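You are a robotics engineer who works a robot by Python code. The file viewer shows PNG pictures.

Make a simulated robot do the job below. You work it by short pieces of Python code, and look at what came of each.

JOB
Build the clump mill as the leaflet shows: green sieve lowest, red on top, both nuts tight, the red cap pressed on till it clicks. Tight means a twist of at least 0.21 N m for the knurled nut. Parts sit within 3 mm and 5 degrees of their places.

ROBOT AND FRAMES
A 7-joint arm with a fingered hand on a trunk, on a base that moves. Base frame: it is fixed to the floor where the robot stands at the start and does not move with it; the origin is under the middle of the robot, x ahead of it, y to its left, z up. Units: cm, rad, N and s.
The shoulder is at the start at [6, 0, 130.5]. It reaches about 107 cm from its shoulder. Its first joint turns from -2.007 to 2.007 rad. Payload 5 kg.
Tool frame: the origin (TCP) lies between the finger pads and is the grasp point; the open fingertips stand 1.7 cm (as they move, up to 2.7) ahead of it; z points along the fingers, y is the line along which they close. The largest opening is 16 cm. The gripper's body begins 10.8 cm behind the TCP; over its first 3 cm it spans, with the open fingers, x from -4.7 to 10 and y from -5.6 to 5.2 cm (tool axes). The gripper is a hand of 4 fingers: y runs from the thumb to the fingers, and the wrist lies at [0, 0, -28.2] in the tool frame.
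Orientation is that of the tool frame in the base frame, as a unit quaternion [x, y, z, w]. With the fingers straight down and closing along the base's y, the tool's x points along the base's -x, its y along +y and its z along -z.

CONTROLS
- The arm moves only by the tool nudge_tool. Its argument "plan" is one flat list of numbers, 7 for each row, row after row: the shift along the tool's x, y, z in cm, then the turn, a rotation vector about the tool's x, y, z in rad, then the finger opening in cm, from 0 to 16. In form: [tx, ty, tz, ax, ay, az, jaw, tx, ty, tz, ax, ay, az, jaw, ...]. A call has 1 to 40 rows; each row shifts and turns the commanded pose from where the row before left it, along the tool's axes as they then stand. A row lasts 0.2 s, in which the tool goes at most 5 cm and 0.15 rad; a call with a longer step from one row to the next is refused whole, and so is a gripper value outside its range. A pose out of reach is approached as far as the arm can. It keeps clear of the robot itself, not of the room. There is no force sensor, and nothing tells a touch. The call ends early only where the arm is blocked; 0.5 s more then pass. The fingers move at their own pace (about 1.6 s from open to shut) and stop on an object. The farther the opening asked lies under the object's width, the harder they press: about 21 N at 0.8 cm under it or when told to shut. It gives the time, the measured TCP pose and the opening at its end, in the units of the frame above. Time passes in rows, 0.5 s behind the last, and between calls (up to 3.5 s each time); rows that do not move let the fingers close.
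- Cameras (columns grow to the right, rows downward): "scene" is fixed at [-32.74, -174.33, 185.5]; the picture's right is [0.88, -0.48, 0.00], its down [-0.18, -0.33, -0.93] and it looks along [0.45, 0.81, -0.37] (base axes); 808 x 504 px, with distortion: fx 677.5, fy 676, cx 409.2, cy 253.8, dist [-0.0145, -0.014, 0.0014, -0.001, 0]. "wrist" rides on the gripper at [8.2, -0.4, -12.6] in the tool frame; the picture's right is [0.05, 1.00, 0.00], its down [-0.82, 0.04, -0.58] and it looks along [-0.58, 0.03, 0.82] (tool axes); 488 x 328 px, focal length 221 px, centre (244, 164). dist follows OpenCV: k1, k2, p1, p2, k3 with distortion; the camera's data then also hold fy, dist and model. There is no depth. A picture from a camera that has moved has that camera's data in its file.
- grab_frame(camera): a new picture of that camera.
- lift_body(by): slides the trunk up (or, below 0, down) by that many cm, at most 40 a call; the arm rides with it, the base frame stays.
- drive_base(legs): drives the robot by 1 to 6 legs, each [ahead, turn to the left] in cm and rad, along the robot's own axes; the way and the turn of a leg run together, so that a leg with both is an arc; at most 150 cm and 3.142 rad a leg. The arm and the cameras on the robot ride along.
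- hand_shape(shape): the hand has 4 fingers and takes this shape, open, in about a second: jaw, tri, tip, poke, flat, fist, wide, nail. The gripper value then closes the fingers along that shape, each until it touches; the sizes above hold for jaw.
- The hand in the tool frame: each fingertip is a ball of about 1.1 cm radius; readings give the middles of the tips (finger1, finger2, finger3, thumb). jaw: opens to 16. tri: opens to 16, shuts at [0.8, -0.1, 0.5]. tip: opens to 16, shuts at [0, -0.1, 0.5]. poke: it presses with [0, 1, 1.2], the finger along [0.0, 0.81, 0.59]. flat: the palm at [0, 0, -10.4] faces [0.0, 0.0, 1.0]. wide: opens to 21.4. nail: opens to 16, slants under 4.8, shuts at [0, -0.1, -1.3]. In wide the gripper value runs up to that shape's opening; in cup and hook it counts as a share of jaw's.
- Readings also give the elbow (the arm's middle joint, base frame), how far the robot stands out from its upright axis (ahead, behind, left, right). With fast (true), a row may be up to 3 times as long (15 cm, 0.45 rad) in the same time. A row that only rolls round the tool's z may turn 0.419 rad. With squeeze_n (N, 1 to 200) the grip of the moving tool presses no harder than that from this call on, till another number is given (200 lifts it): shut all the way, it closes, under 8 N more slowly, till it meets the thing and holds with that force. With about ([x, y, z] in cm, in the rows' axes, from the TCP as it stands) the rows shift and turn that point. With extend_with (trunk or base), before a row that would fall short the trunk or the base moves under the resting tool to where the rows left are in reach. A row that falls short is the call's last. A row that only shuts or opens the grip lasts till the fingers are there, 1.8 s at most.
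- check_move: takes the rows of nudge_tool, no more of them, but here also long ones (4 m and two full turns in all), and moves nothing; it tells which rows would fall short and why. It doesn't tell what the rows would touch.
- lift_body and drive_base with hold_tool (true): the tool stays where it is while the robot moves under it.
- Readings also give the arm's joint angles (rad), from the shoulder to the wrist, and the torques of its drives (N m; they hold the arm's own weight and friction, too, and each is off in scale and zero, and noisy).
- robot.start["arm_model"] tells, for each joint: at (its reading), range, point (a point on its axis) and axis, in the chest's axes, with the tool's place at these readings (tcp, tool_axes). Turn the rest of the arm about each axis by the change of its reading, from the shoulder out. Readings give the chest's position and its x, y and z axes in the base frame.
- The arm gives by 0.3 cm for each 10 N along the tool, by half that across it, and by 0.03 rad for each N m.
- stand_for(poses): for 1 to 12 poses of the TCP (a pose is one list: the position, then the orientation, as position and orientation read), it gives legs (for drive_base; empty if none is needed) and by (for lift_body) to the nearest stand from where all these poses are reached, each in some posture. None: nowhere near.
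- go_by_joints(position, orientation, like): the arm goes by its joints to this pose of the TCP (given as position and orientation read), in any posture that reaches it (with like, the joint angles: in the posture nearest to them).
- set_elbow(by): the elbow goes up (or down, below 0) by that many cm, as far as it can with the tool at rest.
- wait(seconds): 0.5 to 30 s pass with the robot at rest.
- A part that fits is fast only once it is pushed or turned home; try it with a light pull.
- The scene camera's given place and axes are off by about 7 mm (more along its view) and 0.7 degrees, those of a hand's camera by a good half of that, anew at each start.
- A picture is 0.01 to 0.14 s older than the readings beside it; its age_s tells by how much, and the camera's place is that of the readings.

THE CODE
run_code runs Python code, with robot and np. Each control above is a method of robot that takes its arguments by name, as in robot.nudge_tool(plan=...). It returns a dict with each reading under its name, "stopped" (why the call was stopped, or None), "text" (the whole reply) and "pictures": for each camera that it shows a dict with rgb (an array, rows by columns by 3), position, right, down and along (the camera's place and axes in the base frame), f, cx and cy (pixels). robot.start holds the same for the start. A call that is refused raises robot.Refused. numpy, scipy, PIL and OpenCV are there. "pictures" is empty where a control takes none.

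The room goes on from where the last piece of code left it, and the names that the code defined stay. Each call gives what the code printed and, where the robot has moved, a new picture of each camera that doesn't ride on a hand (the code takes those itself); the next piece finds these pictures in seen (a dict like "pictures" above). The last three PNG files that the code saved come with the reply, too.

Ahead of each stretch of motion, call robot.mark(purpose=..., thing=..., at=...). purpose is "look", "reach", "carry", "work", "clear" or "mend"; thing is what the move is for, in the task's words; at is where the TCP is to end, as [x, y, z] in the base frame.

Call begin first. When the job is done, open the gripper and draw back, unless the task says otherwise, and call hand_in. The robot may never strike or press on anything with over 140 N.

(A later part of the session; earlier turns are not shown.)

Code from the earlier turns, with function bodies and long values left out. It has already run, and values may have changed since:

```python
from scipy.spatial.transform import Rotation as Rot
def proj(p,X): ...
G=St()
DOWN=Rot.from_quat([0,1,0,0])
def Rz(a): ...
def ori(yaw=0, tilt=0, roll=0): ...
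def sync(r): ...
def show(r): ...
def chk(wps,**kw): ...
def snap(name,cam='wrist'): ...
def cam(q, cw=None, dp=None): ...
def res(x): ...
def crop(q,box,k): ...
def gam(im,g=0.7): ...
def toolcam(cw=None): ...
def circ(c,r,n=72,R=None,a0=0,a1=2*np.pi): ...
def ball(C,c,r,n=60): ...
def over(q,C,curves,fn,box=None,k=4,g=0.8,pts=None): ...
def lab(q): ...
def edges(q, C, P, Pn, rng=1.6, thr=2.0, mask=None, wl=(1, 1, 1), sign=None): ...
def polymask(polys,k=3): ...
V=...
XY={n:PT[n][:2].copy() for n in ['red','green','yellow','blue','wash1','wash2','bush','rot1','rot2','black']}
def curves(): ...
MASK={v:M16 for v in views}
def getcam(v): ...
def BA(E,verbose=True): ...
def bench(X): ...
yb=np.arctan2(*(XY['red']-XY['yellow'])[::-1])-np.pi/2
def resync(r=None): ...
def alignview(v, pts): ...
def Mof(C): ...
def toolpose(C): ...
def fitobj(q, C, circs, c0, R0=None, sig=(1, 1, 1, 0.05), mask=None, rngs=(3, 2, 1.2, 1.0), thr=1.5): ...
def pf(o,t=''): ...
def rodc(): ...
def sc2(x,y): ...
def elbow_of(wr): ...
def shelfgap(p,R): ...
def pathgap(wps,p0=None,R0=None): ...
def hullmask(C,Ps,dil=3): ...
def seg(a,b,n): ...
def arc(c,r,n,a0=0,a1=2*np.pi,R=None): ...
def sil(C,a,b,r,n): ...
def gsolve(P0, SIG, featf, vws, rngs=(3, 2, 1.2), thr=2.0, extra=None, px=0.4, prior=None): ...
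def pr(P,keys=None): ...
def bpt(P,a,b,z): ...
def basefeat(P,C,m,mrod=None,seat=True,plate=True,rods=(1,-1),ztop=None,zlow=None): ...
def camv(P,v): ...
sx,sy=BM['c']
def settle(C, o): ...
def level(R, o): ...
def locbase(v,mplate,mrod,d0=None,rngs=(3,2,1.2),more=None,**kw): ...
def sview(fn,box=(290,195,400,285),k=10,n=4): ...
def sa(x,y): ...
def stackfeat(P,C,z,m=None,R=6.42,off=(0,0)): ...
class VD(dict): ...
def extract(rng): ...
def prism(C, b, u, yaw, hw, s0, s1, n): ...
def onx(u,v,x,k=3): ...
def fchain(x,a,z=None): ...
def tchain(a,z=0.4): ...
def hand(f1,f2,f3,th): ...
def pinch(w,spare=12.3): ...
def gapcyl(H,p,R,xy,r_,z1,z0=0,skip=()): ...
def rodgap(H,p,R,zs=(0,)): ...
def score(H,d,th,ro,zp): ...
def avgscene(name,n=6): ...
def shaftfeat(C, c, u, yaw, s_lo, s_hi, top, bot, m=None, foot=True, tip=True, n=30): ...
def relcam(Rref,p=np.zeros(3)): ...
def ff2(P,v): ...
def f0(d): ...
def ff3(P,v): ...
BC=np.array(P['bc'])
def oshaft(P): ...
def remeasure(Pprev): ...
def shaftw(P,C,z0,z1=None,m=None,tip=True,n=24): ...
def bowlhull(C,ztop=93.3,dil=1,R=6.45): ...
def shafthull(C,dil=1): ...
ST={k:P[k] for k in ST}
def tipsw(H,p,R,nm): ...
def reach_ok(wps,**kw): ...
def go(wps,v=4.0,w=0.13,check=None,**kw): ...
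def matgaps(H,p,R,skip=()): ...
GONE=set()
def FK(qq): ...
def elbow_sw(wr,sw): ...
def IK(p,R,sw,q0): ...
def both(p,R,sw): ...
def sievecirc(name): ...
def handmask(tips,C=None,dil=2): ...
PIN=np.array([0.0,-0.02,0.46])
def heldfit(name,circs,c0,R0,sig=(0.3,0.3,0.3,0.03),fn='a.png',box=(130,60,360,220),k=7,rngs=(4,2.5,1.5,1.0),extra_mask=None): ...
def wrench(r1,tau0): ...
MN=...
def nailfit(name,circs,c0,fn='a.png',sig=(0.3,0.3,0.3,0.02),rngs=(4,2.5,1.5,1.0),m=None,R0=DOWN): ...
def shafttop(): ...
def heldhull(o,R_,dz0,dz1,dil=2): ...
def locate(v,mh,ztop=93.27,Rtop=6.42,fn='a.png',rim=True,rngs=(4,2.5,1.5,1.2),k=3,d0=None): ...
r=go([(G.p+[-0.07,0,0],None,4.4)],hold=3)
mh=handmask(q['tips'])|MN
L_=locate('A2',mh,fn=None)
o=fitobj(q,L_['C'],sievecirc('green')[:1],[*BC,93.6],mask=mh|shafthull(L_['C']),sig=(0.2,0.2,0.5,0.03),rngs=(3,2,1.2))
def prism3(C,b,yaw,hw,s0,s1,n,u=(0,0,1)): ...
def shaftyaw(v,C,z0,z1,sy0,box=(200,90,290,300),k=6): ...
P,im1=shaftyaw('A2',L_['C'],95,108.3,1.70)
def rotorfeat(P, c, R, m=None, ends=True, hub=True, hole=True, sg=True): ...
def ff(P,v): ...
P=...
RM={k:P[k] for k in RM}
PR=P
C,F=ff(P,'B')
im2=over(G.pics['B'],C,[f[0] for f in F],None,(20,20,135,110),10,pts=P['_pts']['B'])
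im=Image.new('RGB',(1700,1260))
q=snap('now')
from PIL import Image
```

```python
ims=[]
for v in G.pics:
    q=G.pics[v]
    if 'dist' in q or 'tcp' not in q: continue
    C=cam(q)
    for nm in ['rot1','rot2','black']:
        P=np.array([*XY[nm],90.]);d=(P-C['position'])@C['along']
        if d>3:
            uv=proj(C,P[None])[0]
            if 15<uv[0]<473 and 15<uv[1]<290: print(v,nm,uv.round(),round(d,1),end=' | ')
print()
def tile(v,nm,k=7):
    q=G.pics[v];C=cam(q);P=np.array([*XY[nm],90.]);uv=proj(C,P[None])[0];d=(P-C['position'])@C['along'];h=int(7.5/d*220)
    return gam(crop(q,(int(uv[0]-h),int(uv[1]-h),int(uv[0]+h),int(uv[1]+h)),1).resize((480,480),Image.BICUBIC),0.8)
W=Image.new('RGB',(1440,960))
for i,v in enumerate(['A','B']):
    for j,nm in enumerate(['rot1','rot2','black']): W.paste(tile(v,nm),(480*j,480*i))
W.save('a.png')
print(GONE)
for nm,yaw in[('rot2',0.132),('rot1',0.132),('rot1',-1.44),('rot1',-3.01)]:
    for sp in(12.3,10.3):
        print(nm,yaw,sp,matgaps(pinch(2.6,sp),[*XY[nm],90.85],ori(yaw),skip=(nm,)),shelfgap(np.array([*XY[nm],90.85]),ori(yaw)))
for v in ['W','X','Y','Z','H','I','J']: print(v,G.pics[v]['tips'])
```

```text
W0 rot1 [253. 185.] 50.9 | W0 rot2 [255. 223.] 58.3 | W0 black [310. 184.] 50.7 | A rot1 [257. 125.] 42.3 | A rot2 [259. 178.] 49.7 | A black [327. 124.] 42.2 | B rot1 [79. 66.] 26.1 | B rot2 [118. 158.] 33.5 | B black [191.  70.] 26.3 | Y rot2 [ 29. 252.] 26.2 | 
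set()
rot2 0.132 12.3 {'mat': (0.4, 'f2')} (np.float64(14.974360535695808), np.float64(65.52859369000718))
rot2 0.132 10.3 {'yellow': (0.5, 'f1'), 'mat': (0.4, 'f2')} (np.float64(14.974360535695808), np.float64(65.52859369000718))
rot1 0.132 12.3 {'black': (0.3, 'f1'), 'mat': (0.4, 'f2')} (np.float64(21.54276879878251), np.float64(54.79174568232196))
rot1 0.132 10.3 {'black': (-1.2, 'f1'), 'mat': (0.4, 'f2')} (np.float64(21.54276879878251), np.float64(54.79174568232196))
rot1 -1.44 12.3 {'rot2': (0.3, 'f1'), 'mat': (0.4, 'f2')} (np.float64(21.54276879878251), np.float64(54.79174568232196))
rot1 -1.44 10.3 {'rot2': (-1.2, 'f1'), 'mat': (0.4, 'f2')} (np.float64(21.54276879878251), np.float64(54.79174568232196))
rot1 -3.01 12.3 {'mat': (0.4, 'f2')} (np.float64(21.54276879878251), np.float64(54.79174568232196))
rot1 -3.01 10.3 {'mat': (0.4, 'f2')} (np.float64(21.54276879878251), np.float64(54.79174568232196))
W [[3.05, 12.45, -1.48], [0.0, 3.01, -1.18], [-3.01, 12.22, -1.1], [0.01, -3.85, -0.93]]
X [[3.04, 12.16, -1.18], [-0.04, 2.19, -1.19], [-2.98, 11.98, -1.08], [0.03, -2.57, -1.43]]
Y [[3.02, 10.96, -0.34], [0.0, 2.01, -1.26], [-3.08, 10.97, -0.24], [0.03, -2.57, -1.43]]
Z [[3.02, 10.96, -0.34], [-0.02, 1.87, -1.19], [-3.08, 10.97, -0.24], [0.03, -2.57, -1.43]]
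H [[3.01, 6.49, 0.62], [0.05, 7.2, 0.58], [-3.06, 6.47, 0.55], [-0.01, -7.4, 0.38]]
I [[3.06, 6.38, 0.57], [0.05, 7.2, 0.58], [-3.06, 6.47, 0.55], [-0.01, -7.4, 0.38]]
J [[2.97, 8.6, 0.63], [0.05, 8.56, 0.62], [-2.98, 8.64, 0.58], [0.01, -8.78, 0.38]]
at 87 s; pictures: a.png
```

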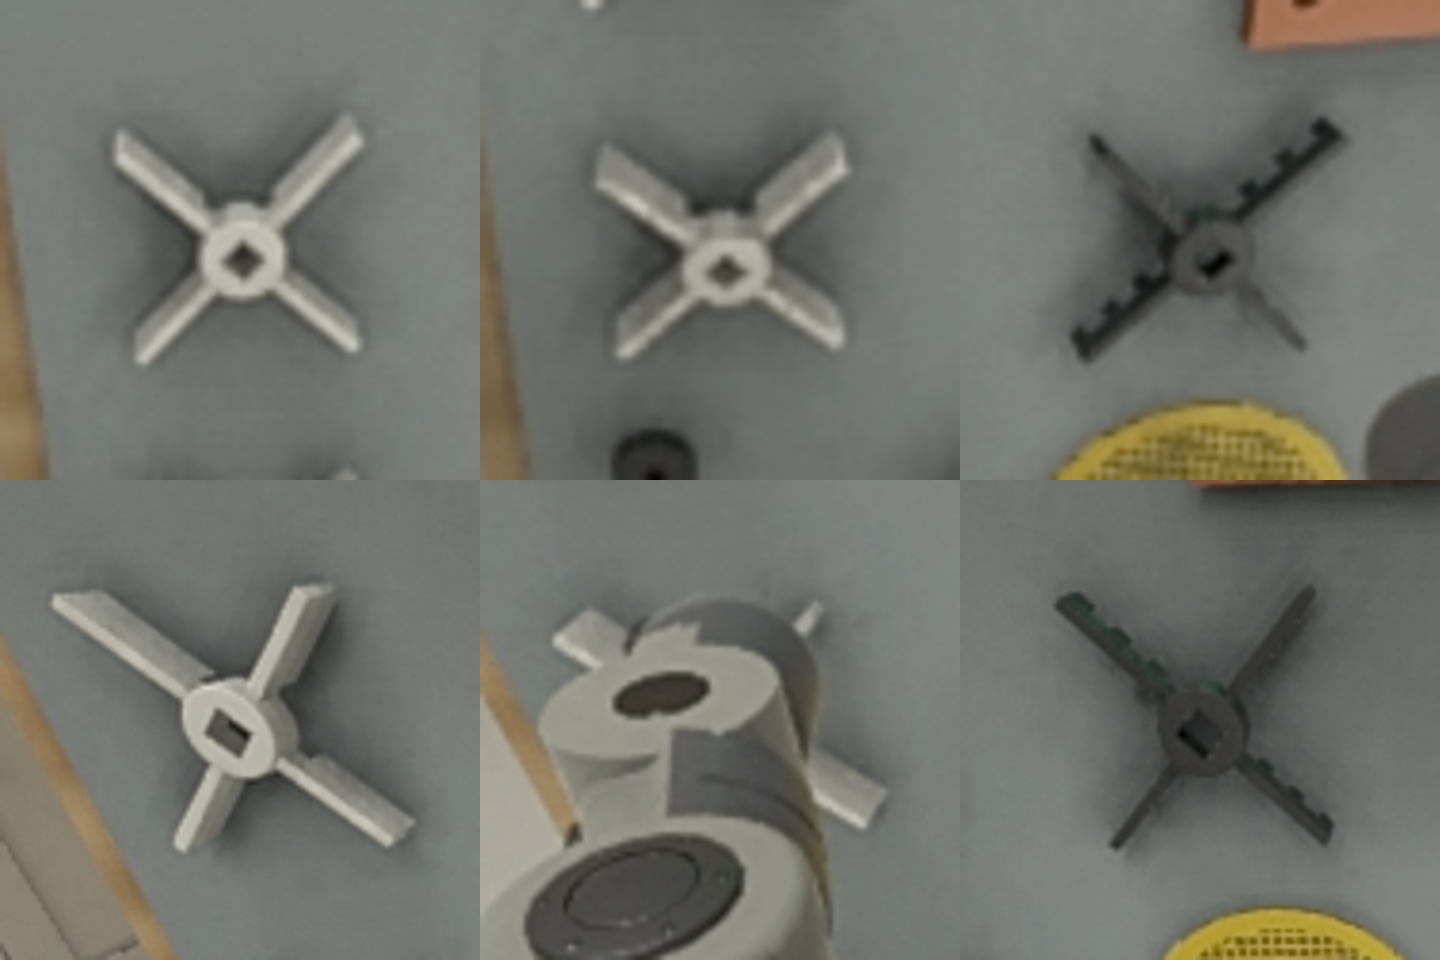

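```python
robot.mark(purpose='clear',thing='green sieve',at=[55.3,45.0,113.5])
yg=PR['y2']-np.pi/4
pre=np.array([*PR['c2'],98.5])
wps=[([55.28,45.0,110.0],None,None,3.5),([55.4,44.6,113.5],None,None,3.5)]
wps2=[([58,38,114.5],ori(-0.38),None),([72,-5,108],ori(0.05),None),([79,-21,101.5],ori(yg),None),(pre,ori(yg),None,2.5)]
print(reach_ok(wps+wps2),pathgap(wps+wps2))
go(wps,quiet=True)
robot.mark(purpose='reach',thing='grey rotor',at=[*PR['c2'],90.85])
go(wps2,v=4.6)
r=robot.hand_shape(shape='tip');G.last=r;G.jaw=16
q=snap('r2a');C=cam(q)
def ffr(P,v):
    return C,rotorfeat(RM,np.array([*P['c'],P['z']]),Rz(P['y']),handmask(q['tips']))
P=gsolve(dict(c=PR['c2'],z=90.89,y=PR['y2']),dict(c=0.4,z=0.15,y=0.05),ffr,['r2a'],rngs=(5,3,2,1.2));pr(P)
over(q,C,[f[0] for f in ffr(P,0)[1]],'a.png',(120,20,370,200),6,pts=P['_pts']['r2a'])
```

```text
(True, 'every row is in reach\nfingertips at the last pose, as now bent (base frame): [[75.9, -12.0, 100.2], [80.1, -20.9, 99.8], [81.9, -11.5, 100.0], [80.9, -27.5, 100.1]]') (array([19.4, 18.1, 17.3, 17.2, 17.1, 16.8, 16.4, 16.1, 15.7, 15.4, 15. , 14.6, 14.2, 13.9, 13.5, 13.1, 12.8, 12.4, 12. , 11.7, 11.3, 11. , 10.7, 10.4, 10.1,
        9.8,  9.5,  9.2,  9. ,  8.8,  8.6,  8.4,  8.3,  8.3,  8.5,  8.6,  8.7,  8.9,  9.1,  9.2,  9.4,  9.6,  9.8,  9.9]), np.float64(64.65490559132647))
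t 93.0 pos [80.24, -24.13, 98.69] err [-0.39 -0.2   0.19] rerr [0.004, -0.002, -0.003] grip 4.15 stopped None
  q [0.696, 0.965, 0.473, 1.424, -0.778, 1.021, -2.042] tau [1.08, -33.55, 5.25, -7.97, 0.02, 0.12, 0.05] elbow [47.74, -20.17, 149.54] chest [14.77, -0.01, 130.39]
n 129 rms 0.29 {'c': [80.701, -23.963], 'z': 90.859, 'y': 0.918}
at 94 s; pictures: scene, a.png
```

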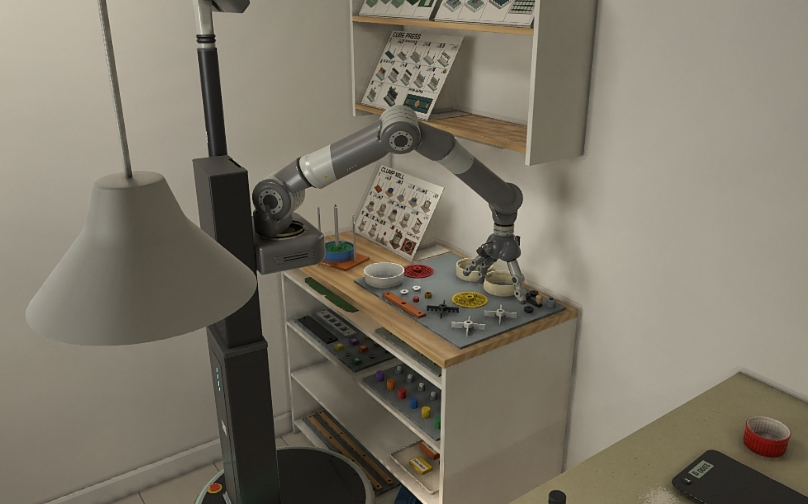

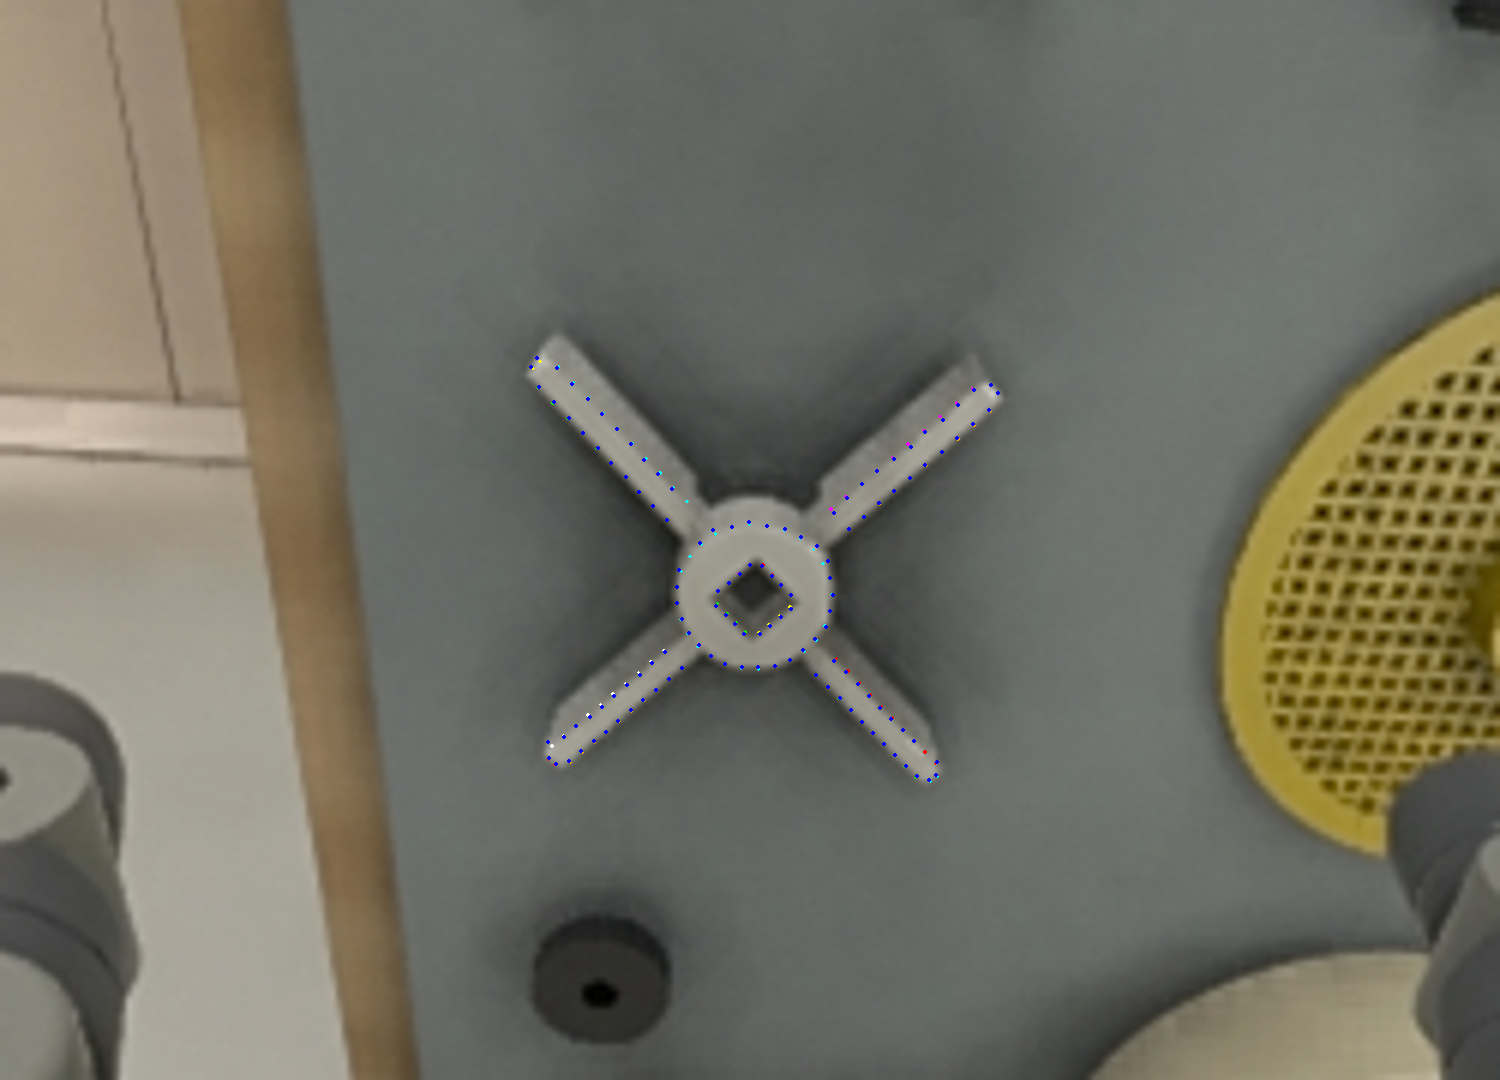

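```python
sync(G.last)
hub=np.array([*P['c'],P['z']]);Rg=ori(P['y']-np.pi/4,0,0.04)
pg=hub-[0,0,0.42]-Rg.apply(PIN)
print(pg,PIN)
go([(pg+[0,0,2.6],Rg,3.9,0.8),(pg+[0,0,0.45],Rg,3.9,1.1)])
print(G.last['fingertips'])
def rotfit(name,c0,R0,fn='a.png',sig=(0.3,0.3,0.3),sr=(0.03,0.03,0.05),rngs=(5,3,2,1.2),M=None,feat=None,xm=None,box=(130,50,360,220),sg=True,new=True):
    q=snap(name) if new else G.pics[name];T=toolcam();m=handmask(q['tips'],dil=1)
    if xm is not None: m=m|xm
    feat=feat or rotorfeat
    def ff(P,v): return T,feat(M or RM,P['c'],R0*Rot.from_rotvec(P['r']),m,sg=sg)
    P=gsolve(dict(c=c0,r=np.zeros(3)),dict(c=np.array(sig),r=np.array(sr)),ff,[name],rngs=rngs)
    R=R0*Rot.from_rotvec(P['r']);o=dict(c=P['c'],R=R,axis=R.apply([0,0,1]))
    print('n',P['_n'],'rms',round(P['_rms'],2),'c',P['c'].round(3).tolist(),'axis',o['axis'].round(3).tolist(),'r',P['r'].round(3).tolist(),'sd',P['_sd']['c'].round(3).tolist(),P['_sd']['r'].round(3).tolist())
    if fn: over(q,T,[f[0] for f in ff(P,0)[1]],fn,box,6,pts=P['_pts'][name])
    return o
o=rotfit('r2b',G.R.inv().apply(hub-G.p),G.R.inv()*Rz(P['y']))
print('want',Rg.inv().apply(hub-pg))
```

```text
[ 80.7  -23.96  90.9 ] [ 0.   -0.02  0.46]
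t 96.2 pos [80.78, -23.86, 91.52] err [0.08 0.1  0.17] rerr [-0.004, 0.001, -0.0] grip 4.32 stopped None
  q [0.679, 1.114, 0.452, 1.346, -0.777, 0.953, -2.035] tau [1.62, -35.4, 6.17, -7.54, 0.12, 0.19, 0.19] elbow [50.5, -21.37, 144.15] chest [14.79, -0.02, 130.38]
[[3.05, 12.57, -1.52], [0.01, 3.09, 0.56], [-2.94, 12.16, -1.18], [0.01, -3.7, 0.39]]
n 126 rms 0.42 c [0.169, -0.019, 0.514] axis [0.003, 0.046, -0.999] r [-0.006, 0.002, -0.003] sd [0.021, 0.005, 0.033] [0.006, 0.009, 0.003]
want [ 0.   -0.    0.04]
at 96 s; pictures: scene, a.png
```

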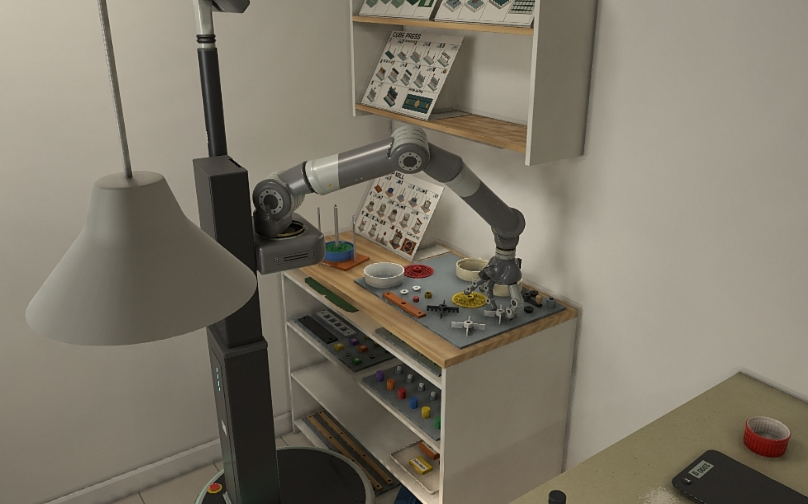

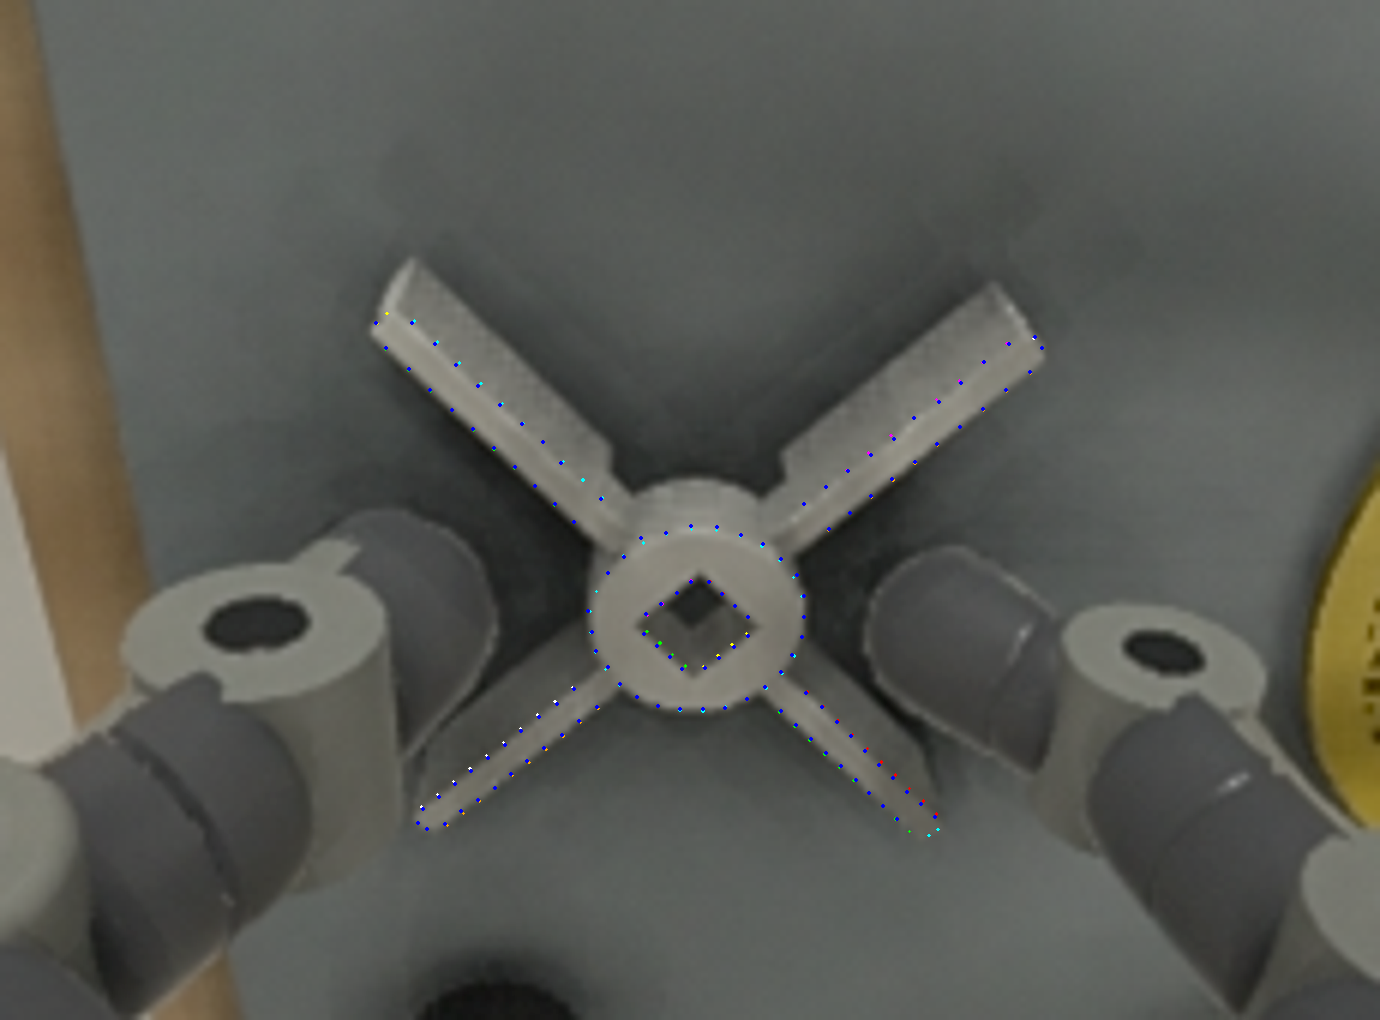

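```python
d=G.R.apply(o['c']-[0.02,-0.03,0.04])
go([(G.p+d,None,3.6)],quiet=True)
r=go([(None,None,0)],squeeze_n=6);print(r['fingertips'])
o1=rotfit('r2c',[0,0,0.04],o['R'],fn=None)
robot.mark(purpose='carry',thing='grey rotor',at=[55.2,44.8,100.0])
r=go([(G.p+[0,0,2.4],None,None,0.8)]);print(r['fingertips'])
o=rotfit('r2d',o1['c'],o1['R'])
print('axis in base',G.R.apply(o['axis']))
```

```text
t 98.0 pos [80.69, -23.94, 90.94] err [0.14 0.01 0.06] rerr [-0.004, 0.001, -0.0] grip 2.25 stopped None
  q [0.681, 1.119, 0.45, 1.349, -0.777, 0.941, -2.03] tau [0.96, -33.66, 5.47, -6.69, 0.1, -0.01, 0.09] elbow [50.32, -21.49, 144.04] chest [14.8, -0.02, 130.38]
[[3.01, 11.94, -1.12], [-0.02, 1.89, 0.61], [-3.04, 11.92, -1.04], [-0.02, -2.64, 0.44]]
n 103 rms 0.37 c [0.013, -0.124, -0.047] axis [0.004, 0.035, -0.999] r [0.007, -0.008, -0.002] sd [0.024, 0.006, 0.036] [0.007, 0.007, 0.003]
t 99.2 pos [80.88, -23.84, 93.45] err [0.33 0.11 0.17] rerr [-0.0, 0.005, 0.002] grip 2.23 stopped None
  q [0.686, 1.08, 0.461, 1.354, -0.768, 0.99, -2.058] tau [1.14, -33.75, 5.9, -8.19, 0.01, 0.12, 0.03] elbow [49.88, -21.22, 145.91] chest [14.82, -0.02, 130.38]
[[3.04, 9.93, 0.29], [-0.02, 1.89, 0.61], [-2.98, 10.46, 0.02], [-0.02, -2.64, 0.44]]
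n 70 rms 0.36 c [0.046, -0.131, -0.108] axis [0.017, 0.056, -0.998] r [-0.025, 0.005, -0.009] sd [0.025, 0.007, 0.038] [0.01, 0.014, 0.006]
axis in base [-0.02  0.01  1.  ]
at 99 s; pictures: scene, a.png
```

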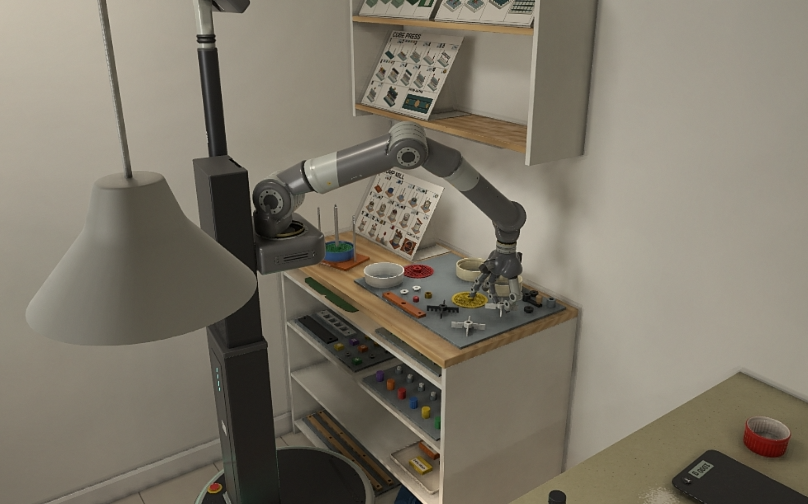

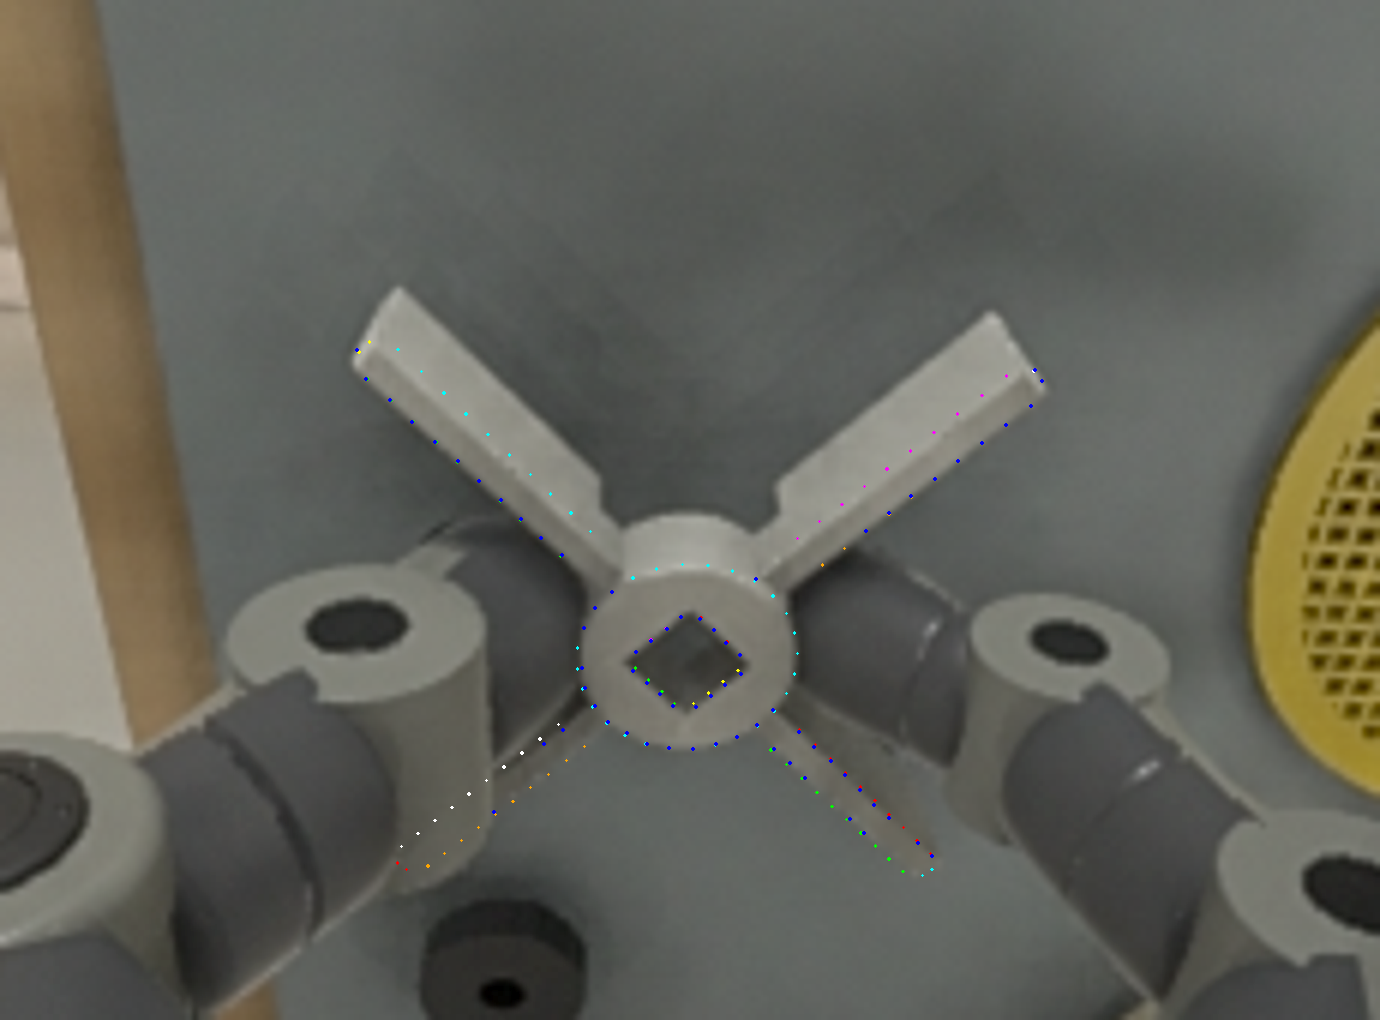

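```python
def rotorfeat2(P,c,R,m=None,sg=None,Cp=None):
    Cp=toolcam()['position'] if Cp is None else Cp
    F=[];cl=R.inv().apply(Cp-c)
    for k in range(4):
        Rk=R*Rz(k*np.pi/2);T=lambda a,b,z:c+Rk.apply([a,b,z]);ck=Rz(-k*np.pi/2).apply(cl);front=ck[0]>0
        for s_ in(1,-1): F.append((*seg(T(1.9,s_*P['t'],-P['dz']),T(P['L']-0.25,s_*P['t'],-P['dz']),10),None,m))
        F.append((*seg(T(P['L'],-0.08,-P['dz']),T(P['L'],0.08,-P['dz']),2),None,m))
        F.append((*seg(T(P['hq'],-0.35,0),T(P['hq'],0.35,0),4),None,m))
        if front:
            s_=np.sign(ck[1]);F.append((*seg(T(2.2,s_*P['t'],-P['H']),T(P['L']-0.3,s_*P['t'],-P['H']),10),None,m))
    F.append((*arc(c,P['R'],28,R=R),None,m))
    a=np.arctan2(cl[1],cl[0]);U=circ([0,0,-P['hh']],P['R'],7,a0=a-0.45,a1=a+0.6);Un=circ([0,0,-P['hh']],P['R'],7,a0=a-0.44,a1=a+0.61)
    F.append((c+R.apply(U),c+R.apply(Un),None,m))
    return F
T=toolcam();Rb=Rg.inv()*Rz(P['y']);MM={v:handmask(G.pics[v]['tips'],dil=1) for v in['r2b','r2c','r2d']}
P0=dict(RM,H=2.1,hh=1.24,R=1.3);S={'dz':0.05,'L':0.01,'t':0.03,'hq':0.04,'H':0.2,'hh':0.2,'R':0.02}
for v,c in zip(MM,[[0.169,-0.019,0.514],[0.013,-0.124,-0.047],[0.03,-0.13,-0.08]]): P0['c'+v]=np.array(c);P0['r'+v]=np.zeros(3);S['c'+v]=0.2;S['r'+v]=0.03 if v=='r2d' else 0.008
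ff=lambda P,v:(T,rotorfeat2(P,P['c'+v],Rb*Rot.from_rotvec(P['r'+v]),MM[v]))
PP=gsolve(P0,S,ff,list(MM),rngs=(2,1.5,1.2,1.0),thr=1.2);pr(PP)
RM2={k:PP[k] for k in['dz','L','t','hq','H','hh','R']}
over(G.pics['r2d'],T,[f[0] for f in ff(PP,'r2d')[1]],'a.png',(130,50,360,220),6,pts=PP['_pts']['r2d'])
o=dict(c=PP['cr2d'],R=Rb*Rot.from_rotvec(PP['rr2d']));o['axis']=o['R'].apply([0,0,1]);print(o['axis'],G.R.apply(o['axis']))
def yawof(R): v=R.apply([1,0,0]);return np.arctan2(v[1],v[0])
Rt=Rz(ST['sy']-np.pi/2)*o['R'].inv();print('hand yaw',yawof(Rt*DOWN.inv()))
for sp in(12.3,10,9): print(sp,rodgap(pinch(2.6,sp),[*ST['c'],100],Rt,zs=(0,2,4,6,8,10)))
```

```text
n 414 rms 0.21 {'dz': 0.3157, 'L': 5.015, 't': 0.199, 'hq': 0.531, 'H': 2.016, 'hh': 1.364, 'R': 1.269, 'cr2b': [0.189, -0.027, 0.452], 'rr2b': [-0.001, -0.001, -0.001], 'cr2c': [0.019, -0.123, -0.094], 'rr2c': [-0.001, -0.004, -0.004], 'cr2d': [0.038, -0.1524, -0.1574], 'rr2d': [0.0155, 0.0063, -0.0076]}
[-0.02  0.03 -1.  ] [ 0.02 -0.    1.  ]
hand yaw -0.6438264997347087
12.3 [(3.4, 'f1'), (4.4, 'body')]
10 [(3.2, 'f1'), (4.4, 'body')]
9 [(3.2, 'f1'), (4.4, 'body')]
at 99 s; pictures: a.png
```

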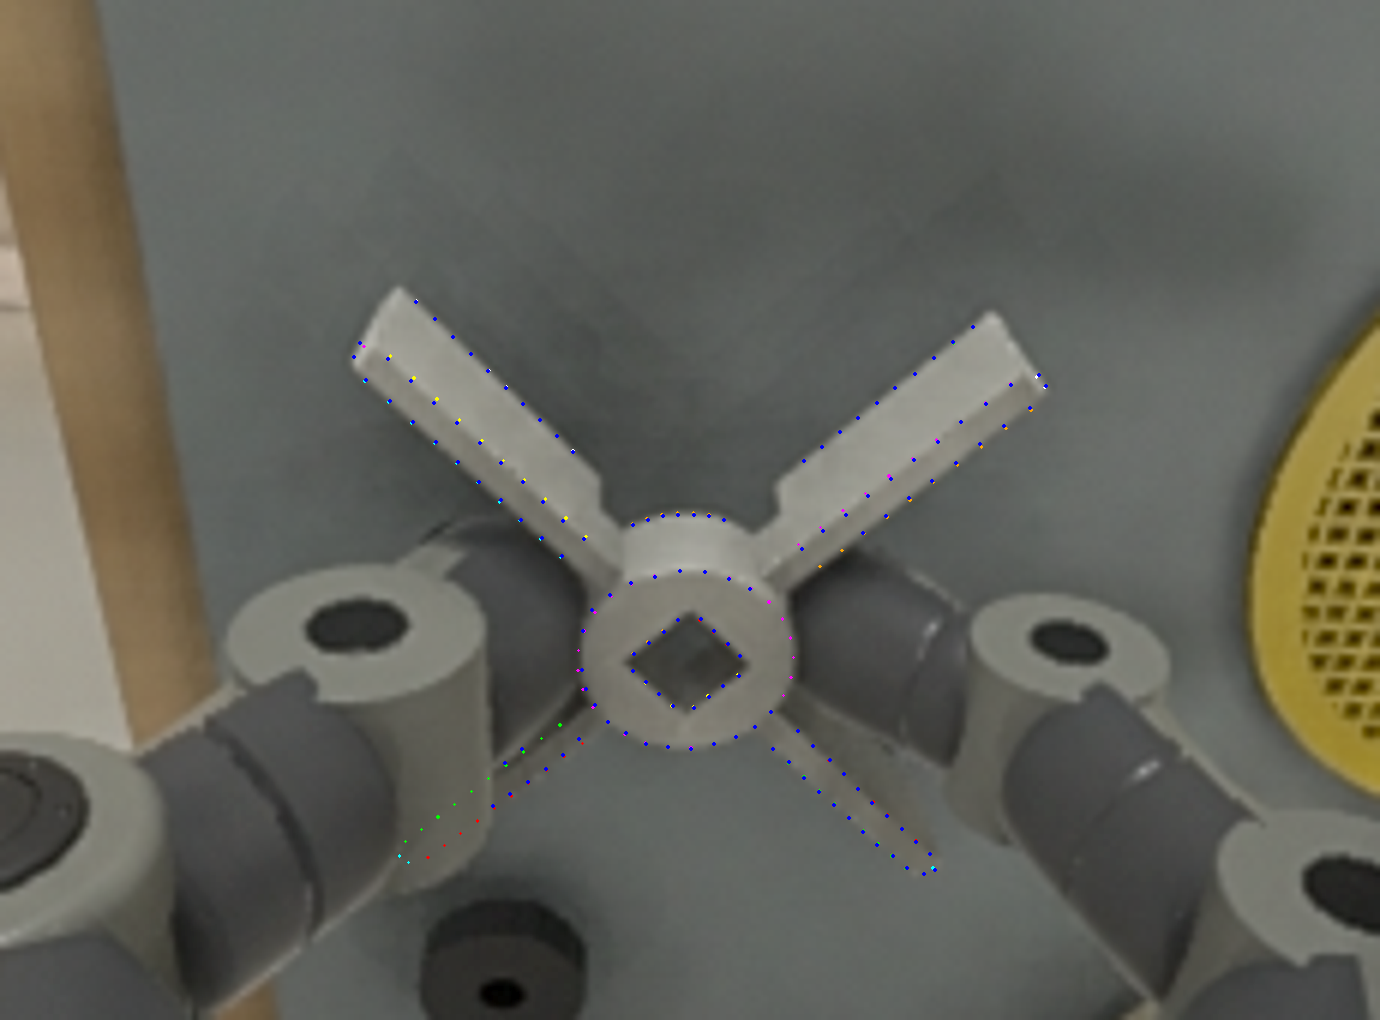

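```python
sync(G.last)
Rl=Rz(ST['sy']-np.pi/2)*(Rb*Rot.from_rotvec(PP['rr2d']*0.6)).inv()
def slerp(Ra,Rb_,s): return Ra*Rot.from_rotvec((Ra.inv()*Rb_).as_rotvec()*s)
pt=np.array([*ST['c'],112.0])-Rl.apply(o['c']);R0_=G.R
wps=[([80,-23,96.5],None,None,2.0),([76,-15,102],slerp(R0_,Rl,0.15),None),([61,24,113],slerp(R0_,Rl,0.75),None),(pt+[0.7,-3.5,1.9],Rl,None),(pt+[0,-0.3,1.3],Rl,None,2.0),(pt,Rl,None,0.8)]
r=go(wps,v=4.4);print(r['fingertips'])
o=rotfit('r2e',o['c'],o['R'],M=RM2,feat=rotorfeat2,rngs=(2.5,1.5,1.2,1),sig=(0.1,0.1,0.1),fn=None)
def rotormask(o,M=None,dil=2):
    M=M or RM2;Ps=[np.concatenate([o['c']+o['R'].apply(circ([0,0,z],1.3)) for z in(0,-M['hh'])])]
    for k in range(4): Ps.append(o['c']+(o['R']*Rz(k*np.pi/2)).apply([[a,b,z] for a in(1,M['L']) for b in(-.25,.25) for z in(-M['dz'],-M['H'])]))
    return hullmask(toolcam(),Ps,dil)
mh=handmask(G.pics['r2e']['tips'])|rotormask(o)
L=locate('r2e',mh,fn='a.png')
print('hub',G.p+G.R.apply(o['c']),'axis',G.R.apply(o['axis']),'yaw',yawof(G.R*o['R']),ST['sy']-np.pi/2)
```

```text
t 104.5 pos [55.15, 44.91, 111.3] err [-0.2  -0.   -0.55] rerr [-0.007, -0.004, -0.003] grip 2.23 stopped None
  q [-0.501, 0.593, 0.55, 1.744, -0.686, 1.035, 0.035] tau [1.07, -27.23, 5.2, -8.08, 0.04, -0.09, 0.11] elbow [41.0, 13.71, 160.57] chest [14.87, 0.19, 130.23]
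[[2.94, 10.92, -0.27], [0.02, 2.02, 0.69], [-3.01, 11.1, -0.39], [-0.02, -2.64, 0.44]]
n 121 rms 0.22 c [-0.056, -0.082, -0.052] axis [0.006, 0.057, -0.998] r [-0.032, 0.002, -0.002] sd [0.021, 0.006, 0.033] [0.005, 0.005, 0.003]
loc n 128 rms 0.28 d [0.006, -0.063, -0.05, -0.001, -0.001, 0.001] sd [0.014, 0.013, 0.022, 0.001, 0.001, 0.001]
hub [ 55.05  44.8  111.19] axis [-0.    0.03  1.  ] yaw 0.12702272997440364 0.13387718205673815
at 104 s; pictures: scene, a.png
```

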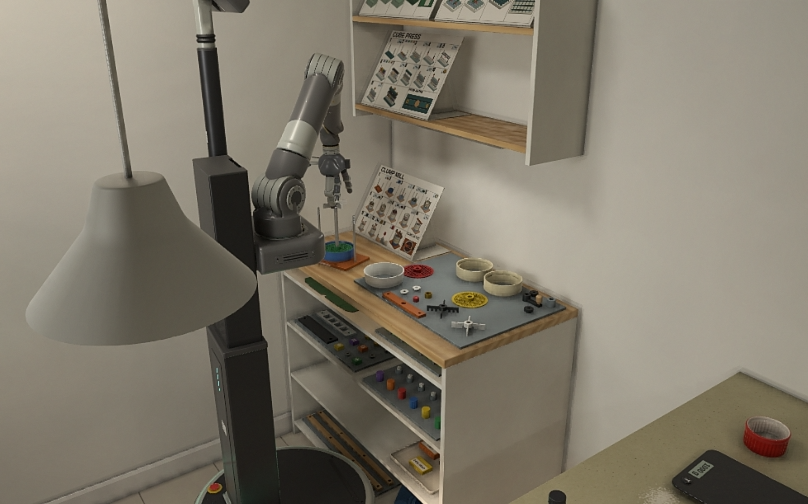

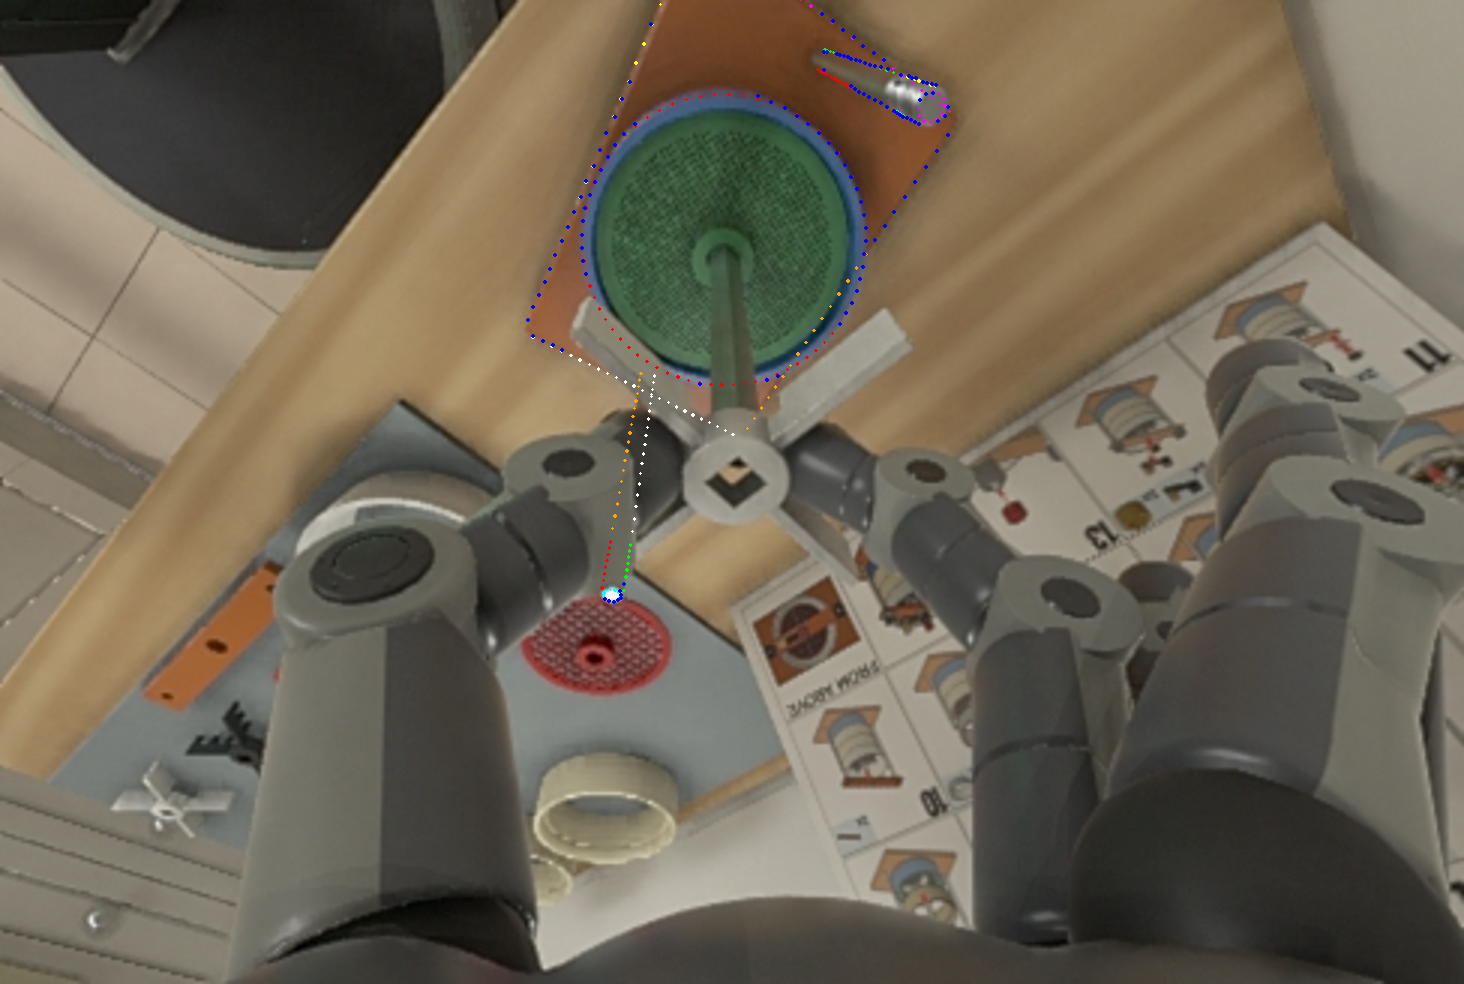

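```python
Ps,im=shaftyaw('r2e',L['C'],95,107.3,ST['sy'],box=(205,65,285,185),k=9)
im2=gam(crop(G.pics['r2e'],(205,65,285,185),9),0.8)
W=Image.new('RGB',(1440,1080));W.paste(im,(0,0));W.paste(im2,(720,0));W.save('a.png')
sview('b.png',box=(310,180,365,250),k=14)
```

```text
n 72 rms 0.23 {'c': [55.232, 44.824], 'sy': 1.71, 'hw': 0.486, 'lean': [-0.001, -0.0]}
{'c': array([0.07, 0.04]), 'sy': 0.014860200907837153, 'hw': 0.006109695758320806, 'lean': array([0., 0.])}
at 104 s; pictures: a.png, b.png
```

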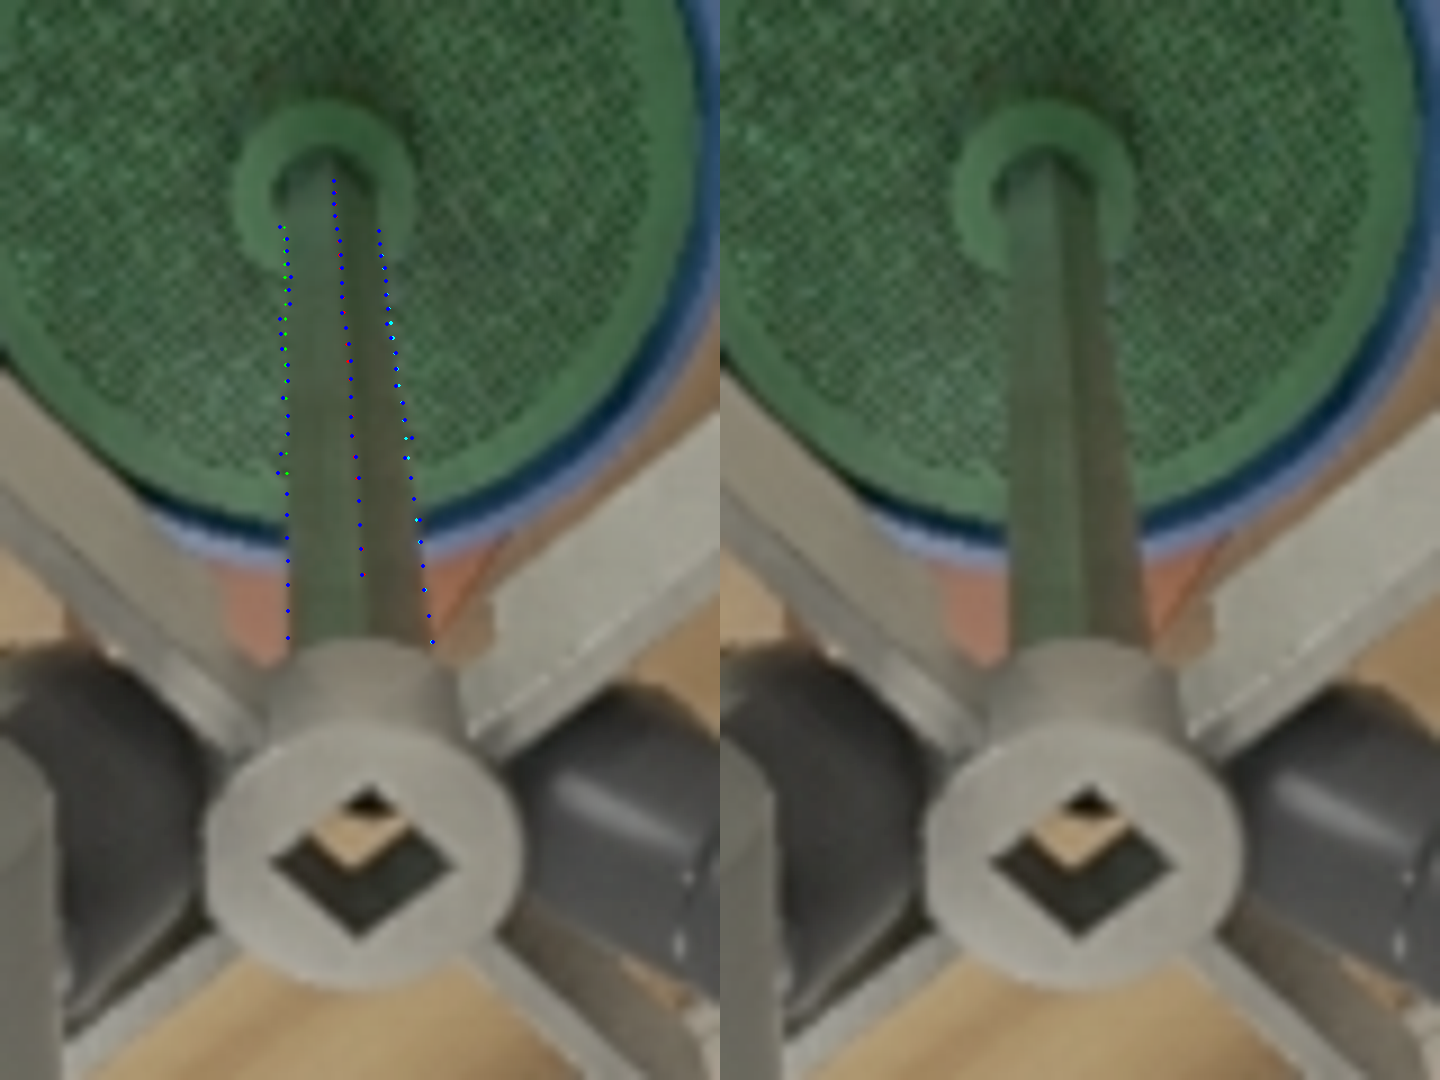

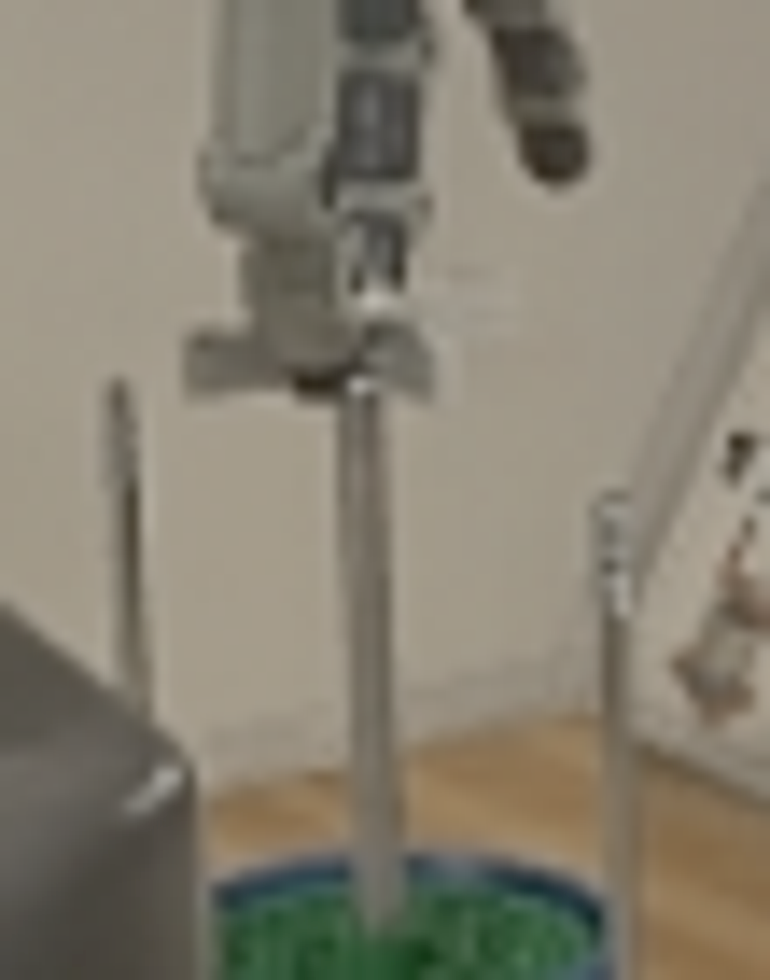

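```python
ST['sy']=1.708
tau0=G.last['joint torques']
def put(o,c,yaw=None,frac=1.0):
    # tool pose that puts the held thing's centre at c, level, (and at a yaw)
    R=level(G.R,o) if yaw is None else Rz(yaw)*o['R'].inv()
    R=slerp(G.R,R,frac);return np.array(c)-R.apply(o['c']),R
p1,R1=put(o,[55.22,44.82,111.15],ST['sy']-np.pi/2)
r=go([(p1,R1,None),(p1-[0,0,0.75],None,None,0.4)])
o=rotfit('r2f',o['c'],o['R'],M=RM2,feat=rotorfeat2,rngs=(2.5,1.5,1.2,1),sig=(0.1,0.1,0.1),fn=None)
mh=handmask(G.pics['r2f']['tips'])|rotormask(o)
L=locate('r2f',mh,fn=None)
print('hub',G.p+G.R.apply(o['c']),'axis',G.R.apply(o['axis']),'yaw',yawof(G.R*o['R']),ST['sy']-np.pi/2)
Ps,im=shaftyaw('r2f',L['C'],95,106.5,ST['sy'],box=(205,65,285,185),k=9)
im2=gam(crop(G.pics['r2f'],(205,65,285,185),9),0.8)
W=Image.new('RGB',(1440,1080));W.paste(im,(0,0));W.paste(im2,(720,0));W.save('a.png')
```

```text
t 105.4 pos [55.34, 45.04, 110.58] err [0.12 0.12 0.23] rerr [-0.0, 0.001, -0.002] grip 2.27 stopped None
  q [-0.478, 0.597, 0.559, 1.766, -0.667, 0.976, 0.035] tau [1.51, -26.79, 4.86, -8.41, -0.04, -0.18, 0.1] elbow [41.52, 13.5, 160.59] chest [14.88, 0.17, 130.23]
n 127 rms 0.2 c [-0.073, -0.1, -0.037] axis [0.008, 0.041, -0.999] r [0.01, -0.013, 0.002] sd [0.019, 0.005, 0.03] [0.005, 0.005, 0.003]
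loc n 141 rms 0.26 d [-0.084, -0.1, -0.082, 0.002, -0.0, -0.0] sd [0.012, 0.012, 0.018, 0.001, 0.001, 0.001]
hub [ 55.25  44.8  110.42] axis [-0.01 -0.01  1.  ] yaw 0.13834496580554237 0.1372036732051034
n 71 rms 0.26 {'c': [55.228, 44.843], 'sy': 1.715, 'hw': 0.5, 'lean': [-0.001, -0.003]}
{'c': array([0.07, 0.04]), 'sy': 0.014454195385420403, 'hw': 0.00624607635503252, 'lean': array([0., 0.])}
at 105 s; pictures: scene, a.png
```

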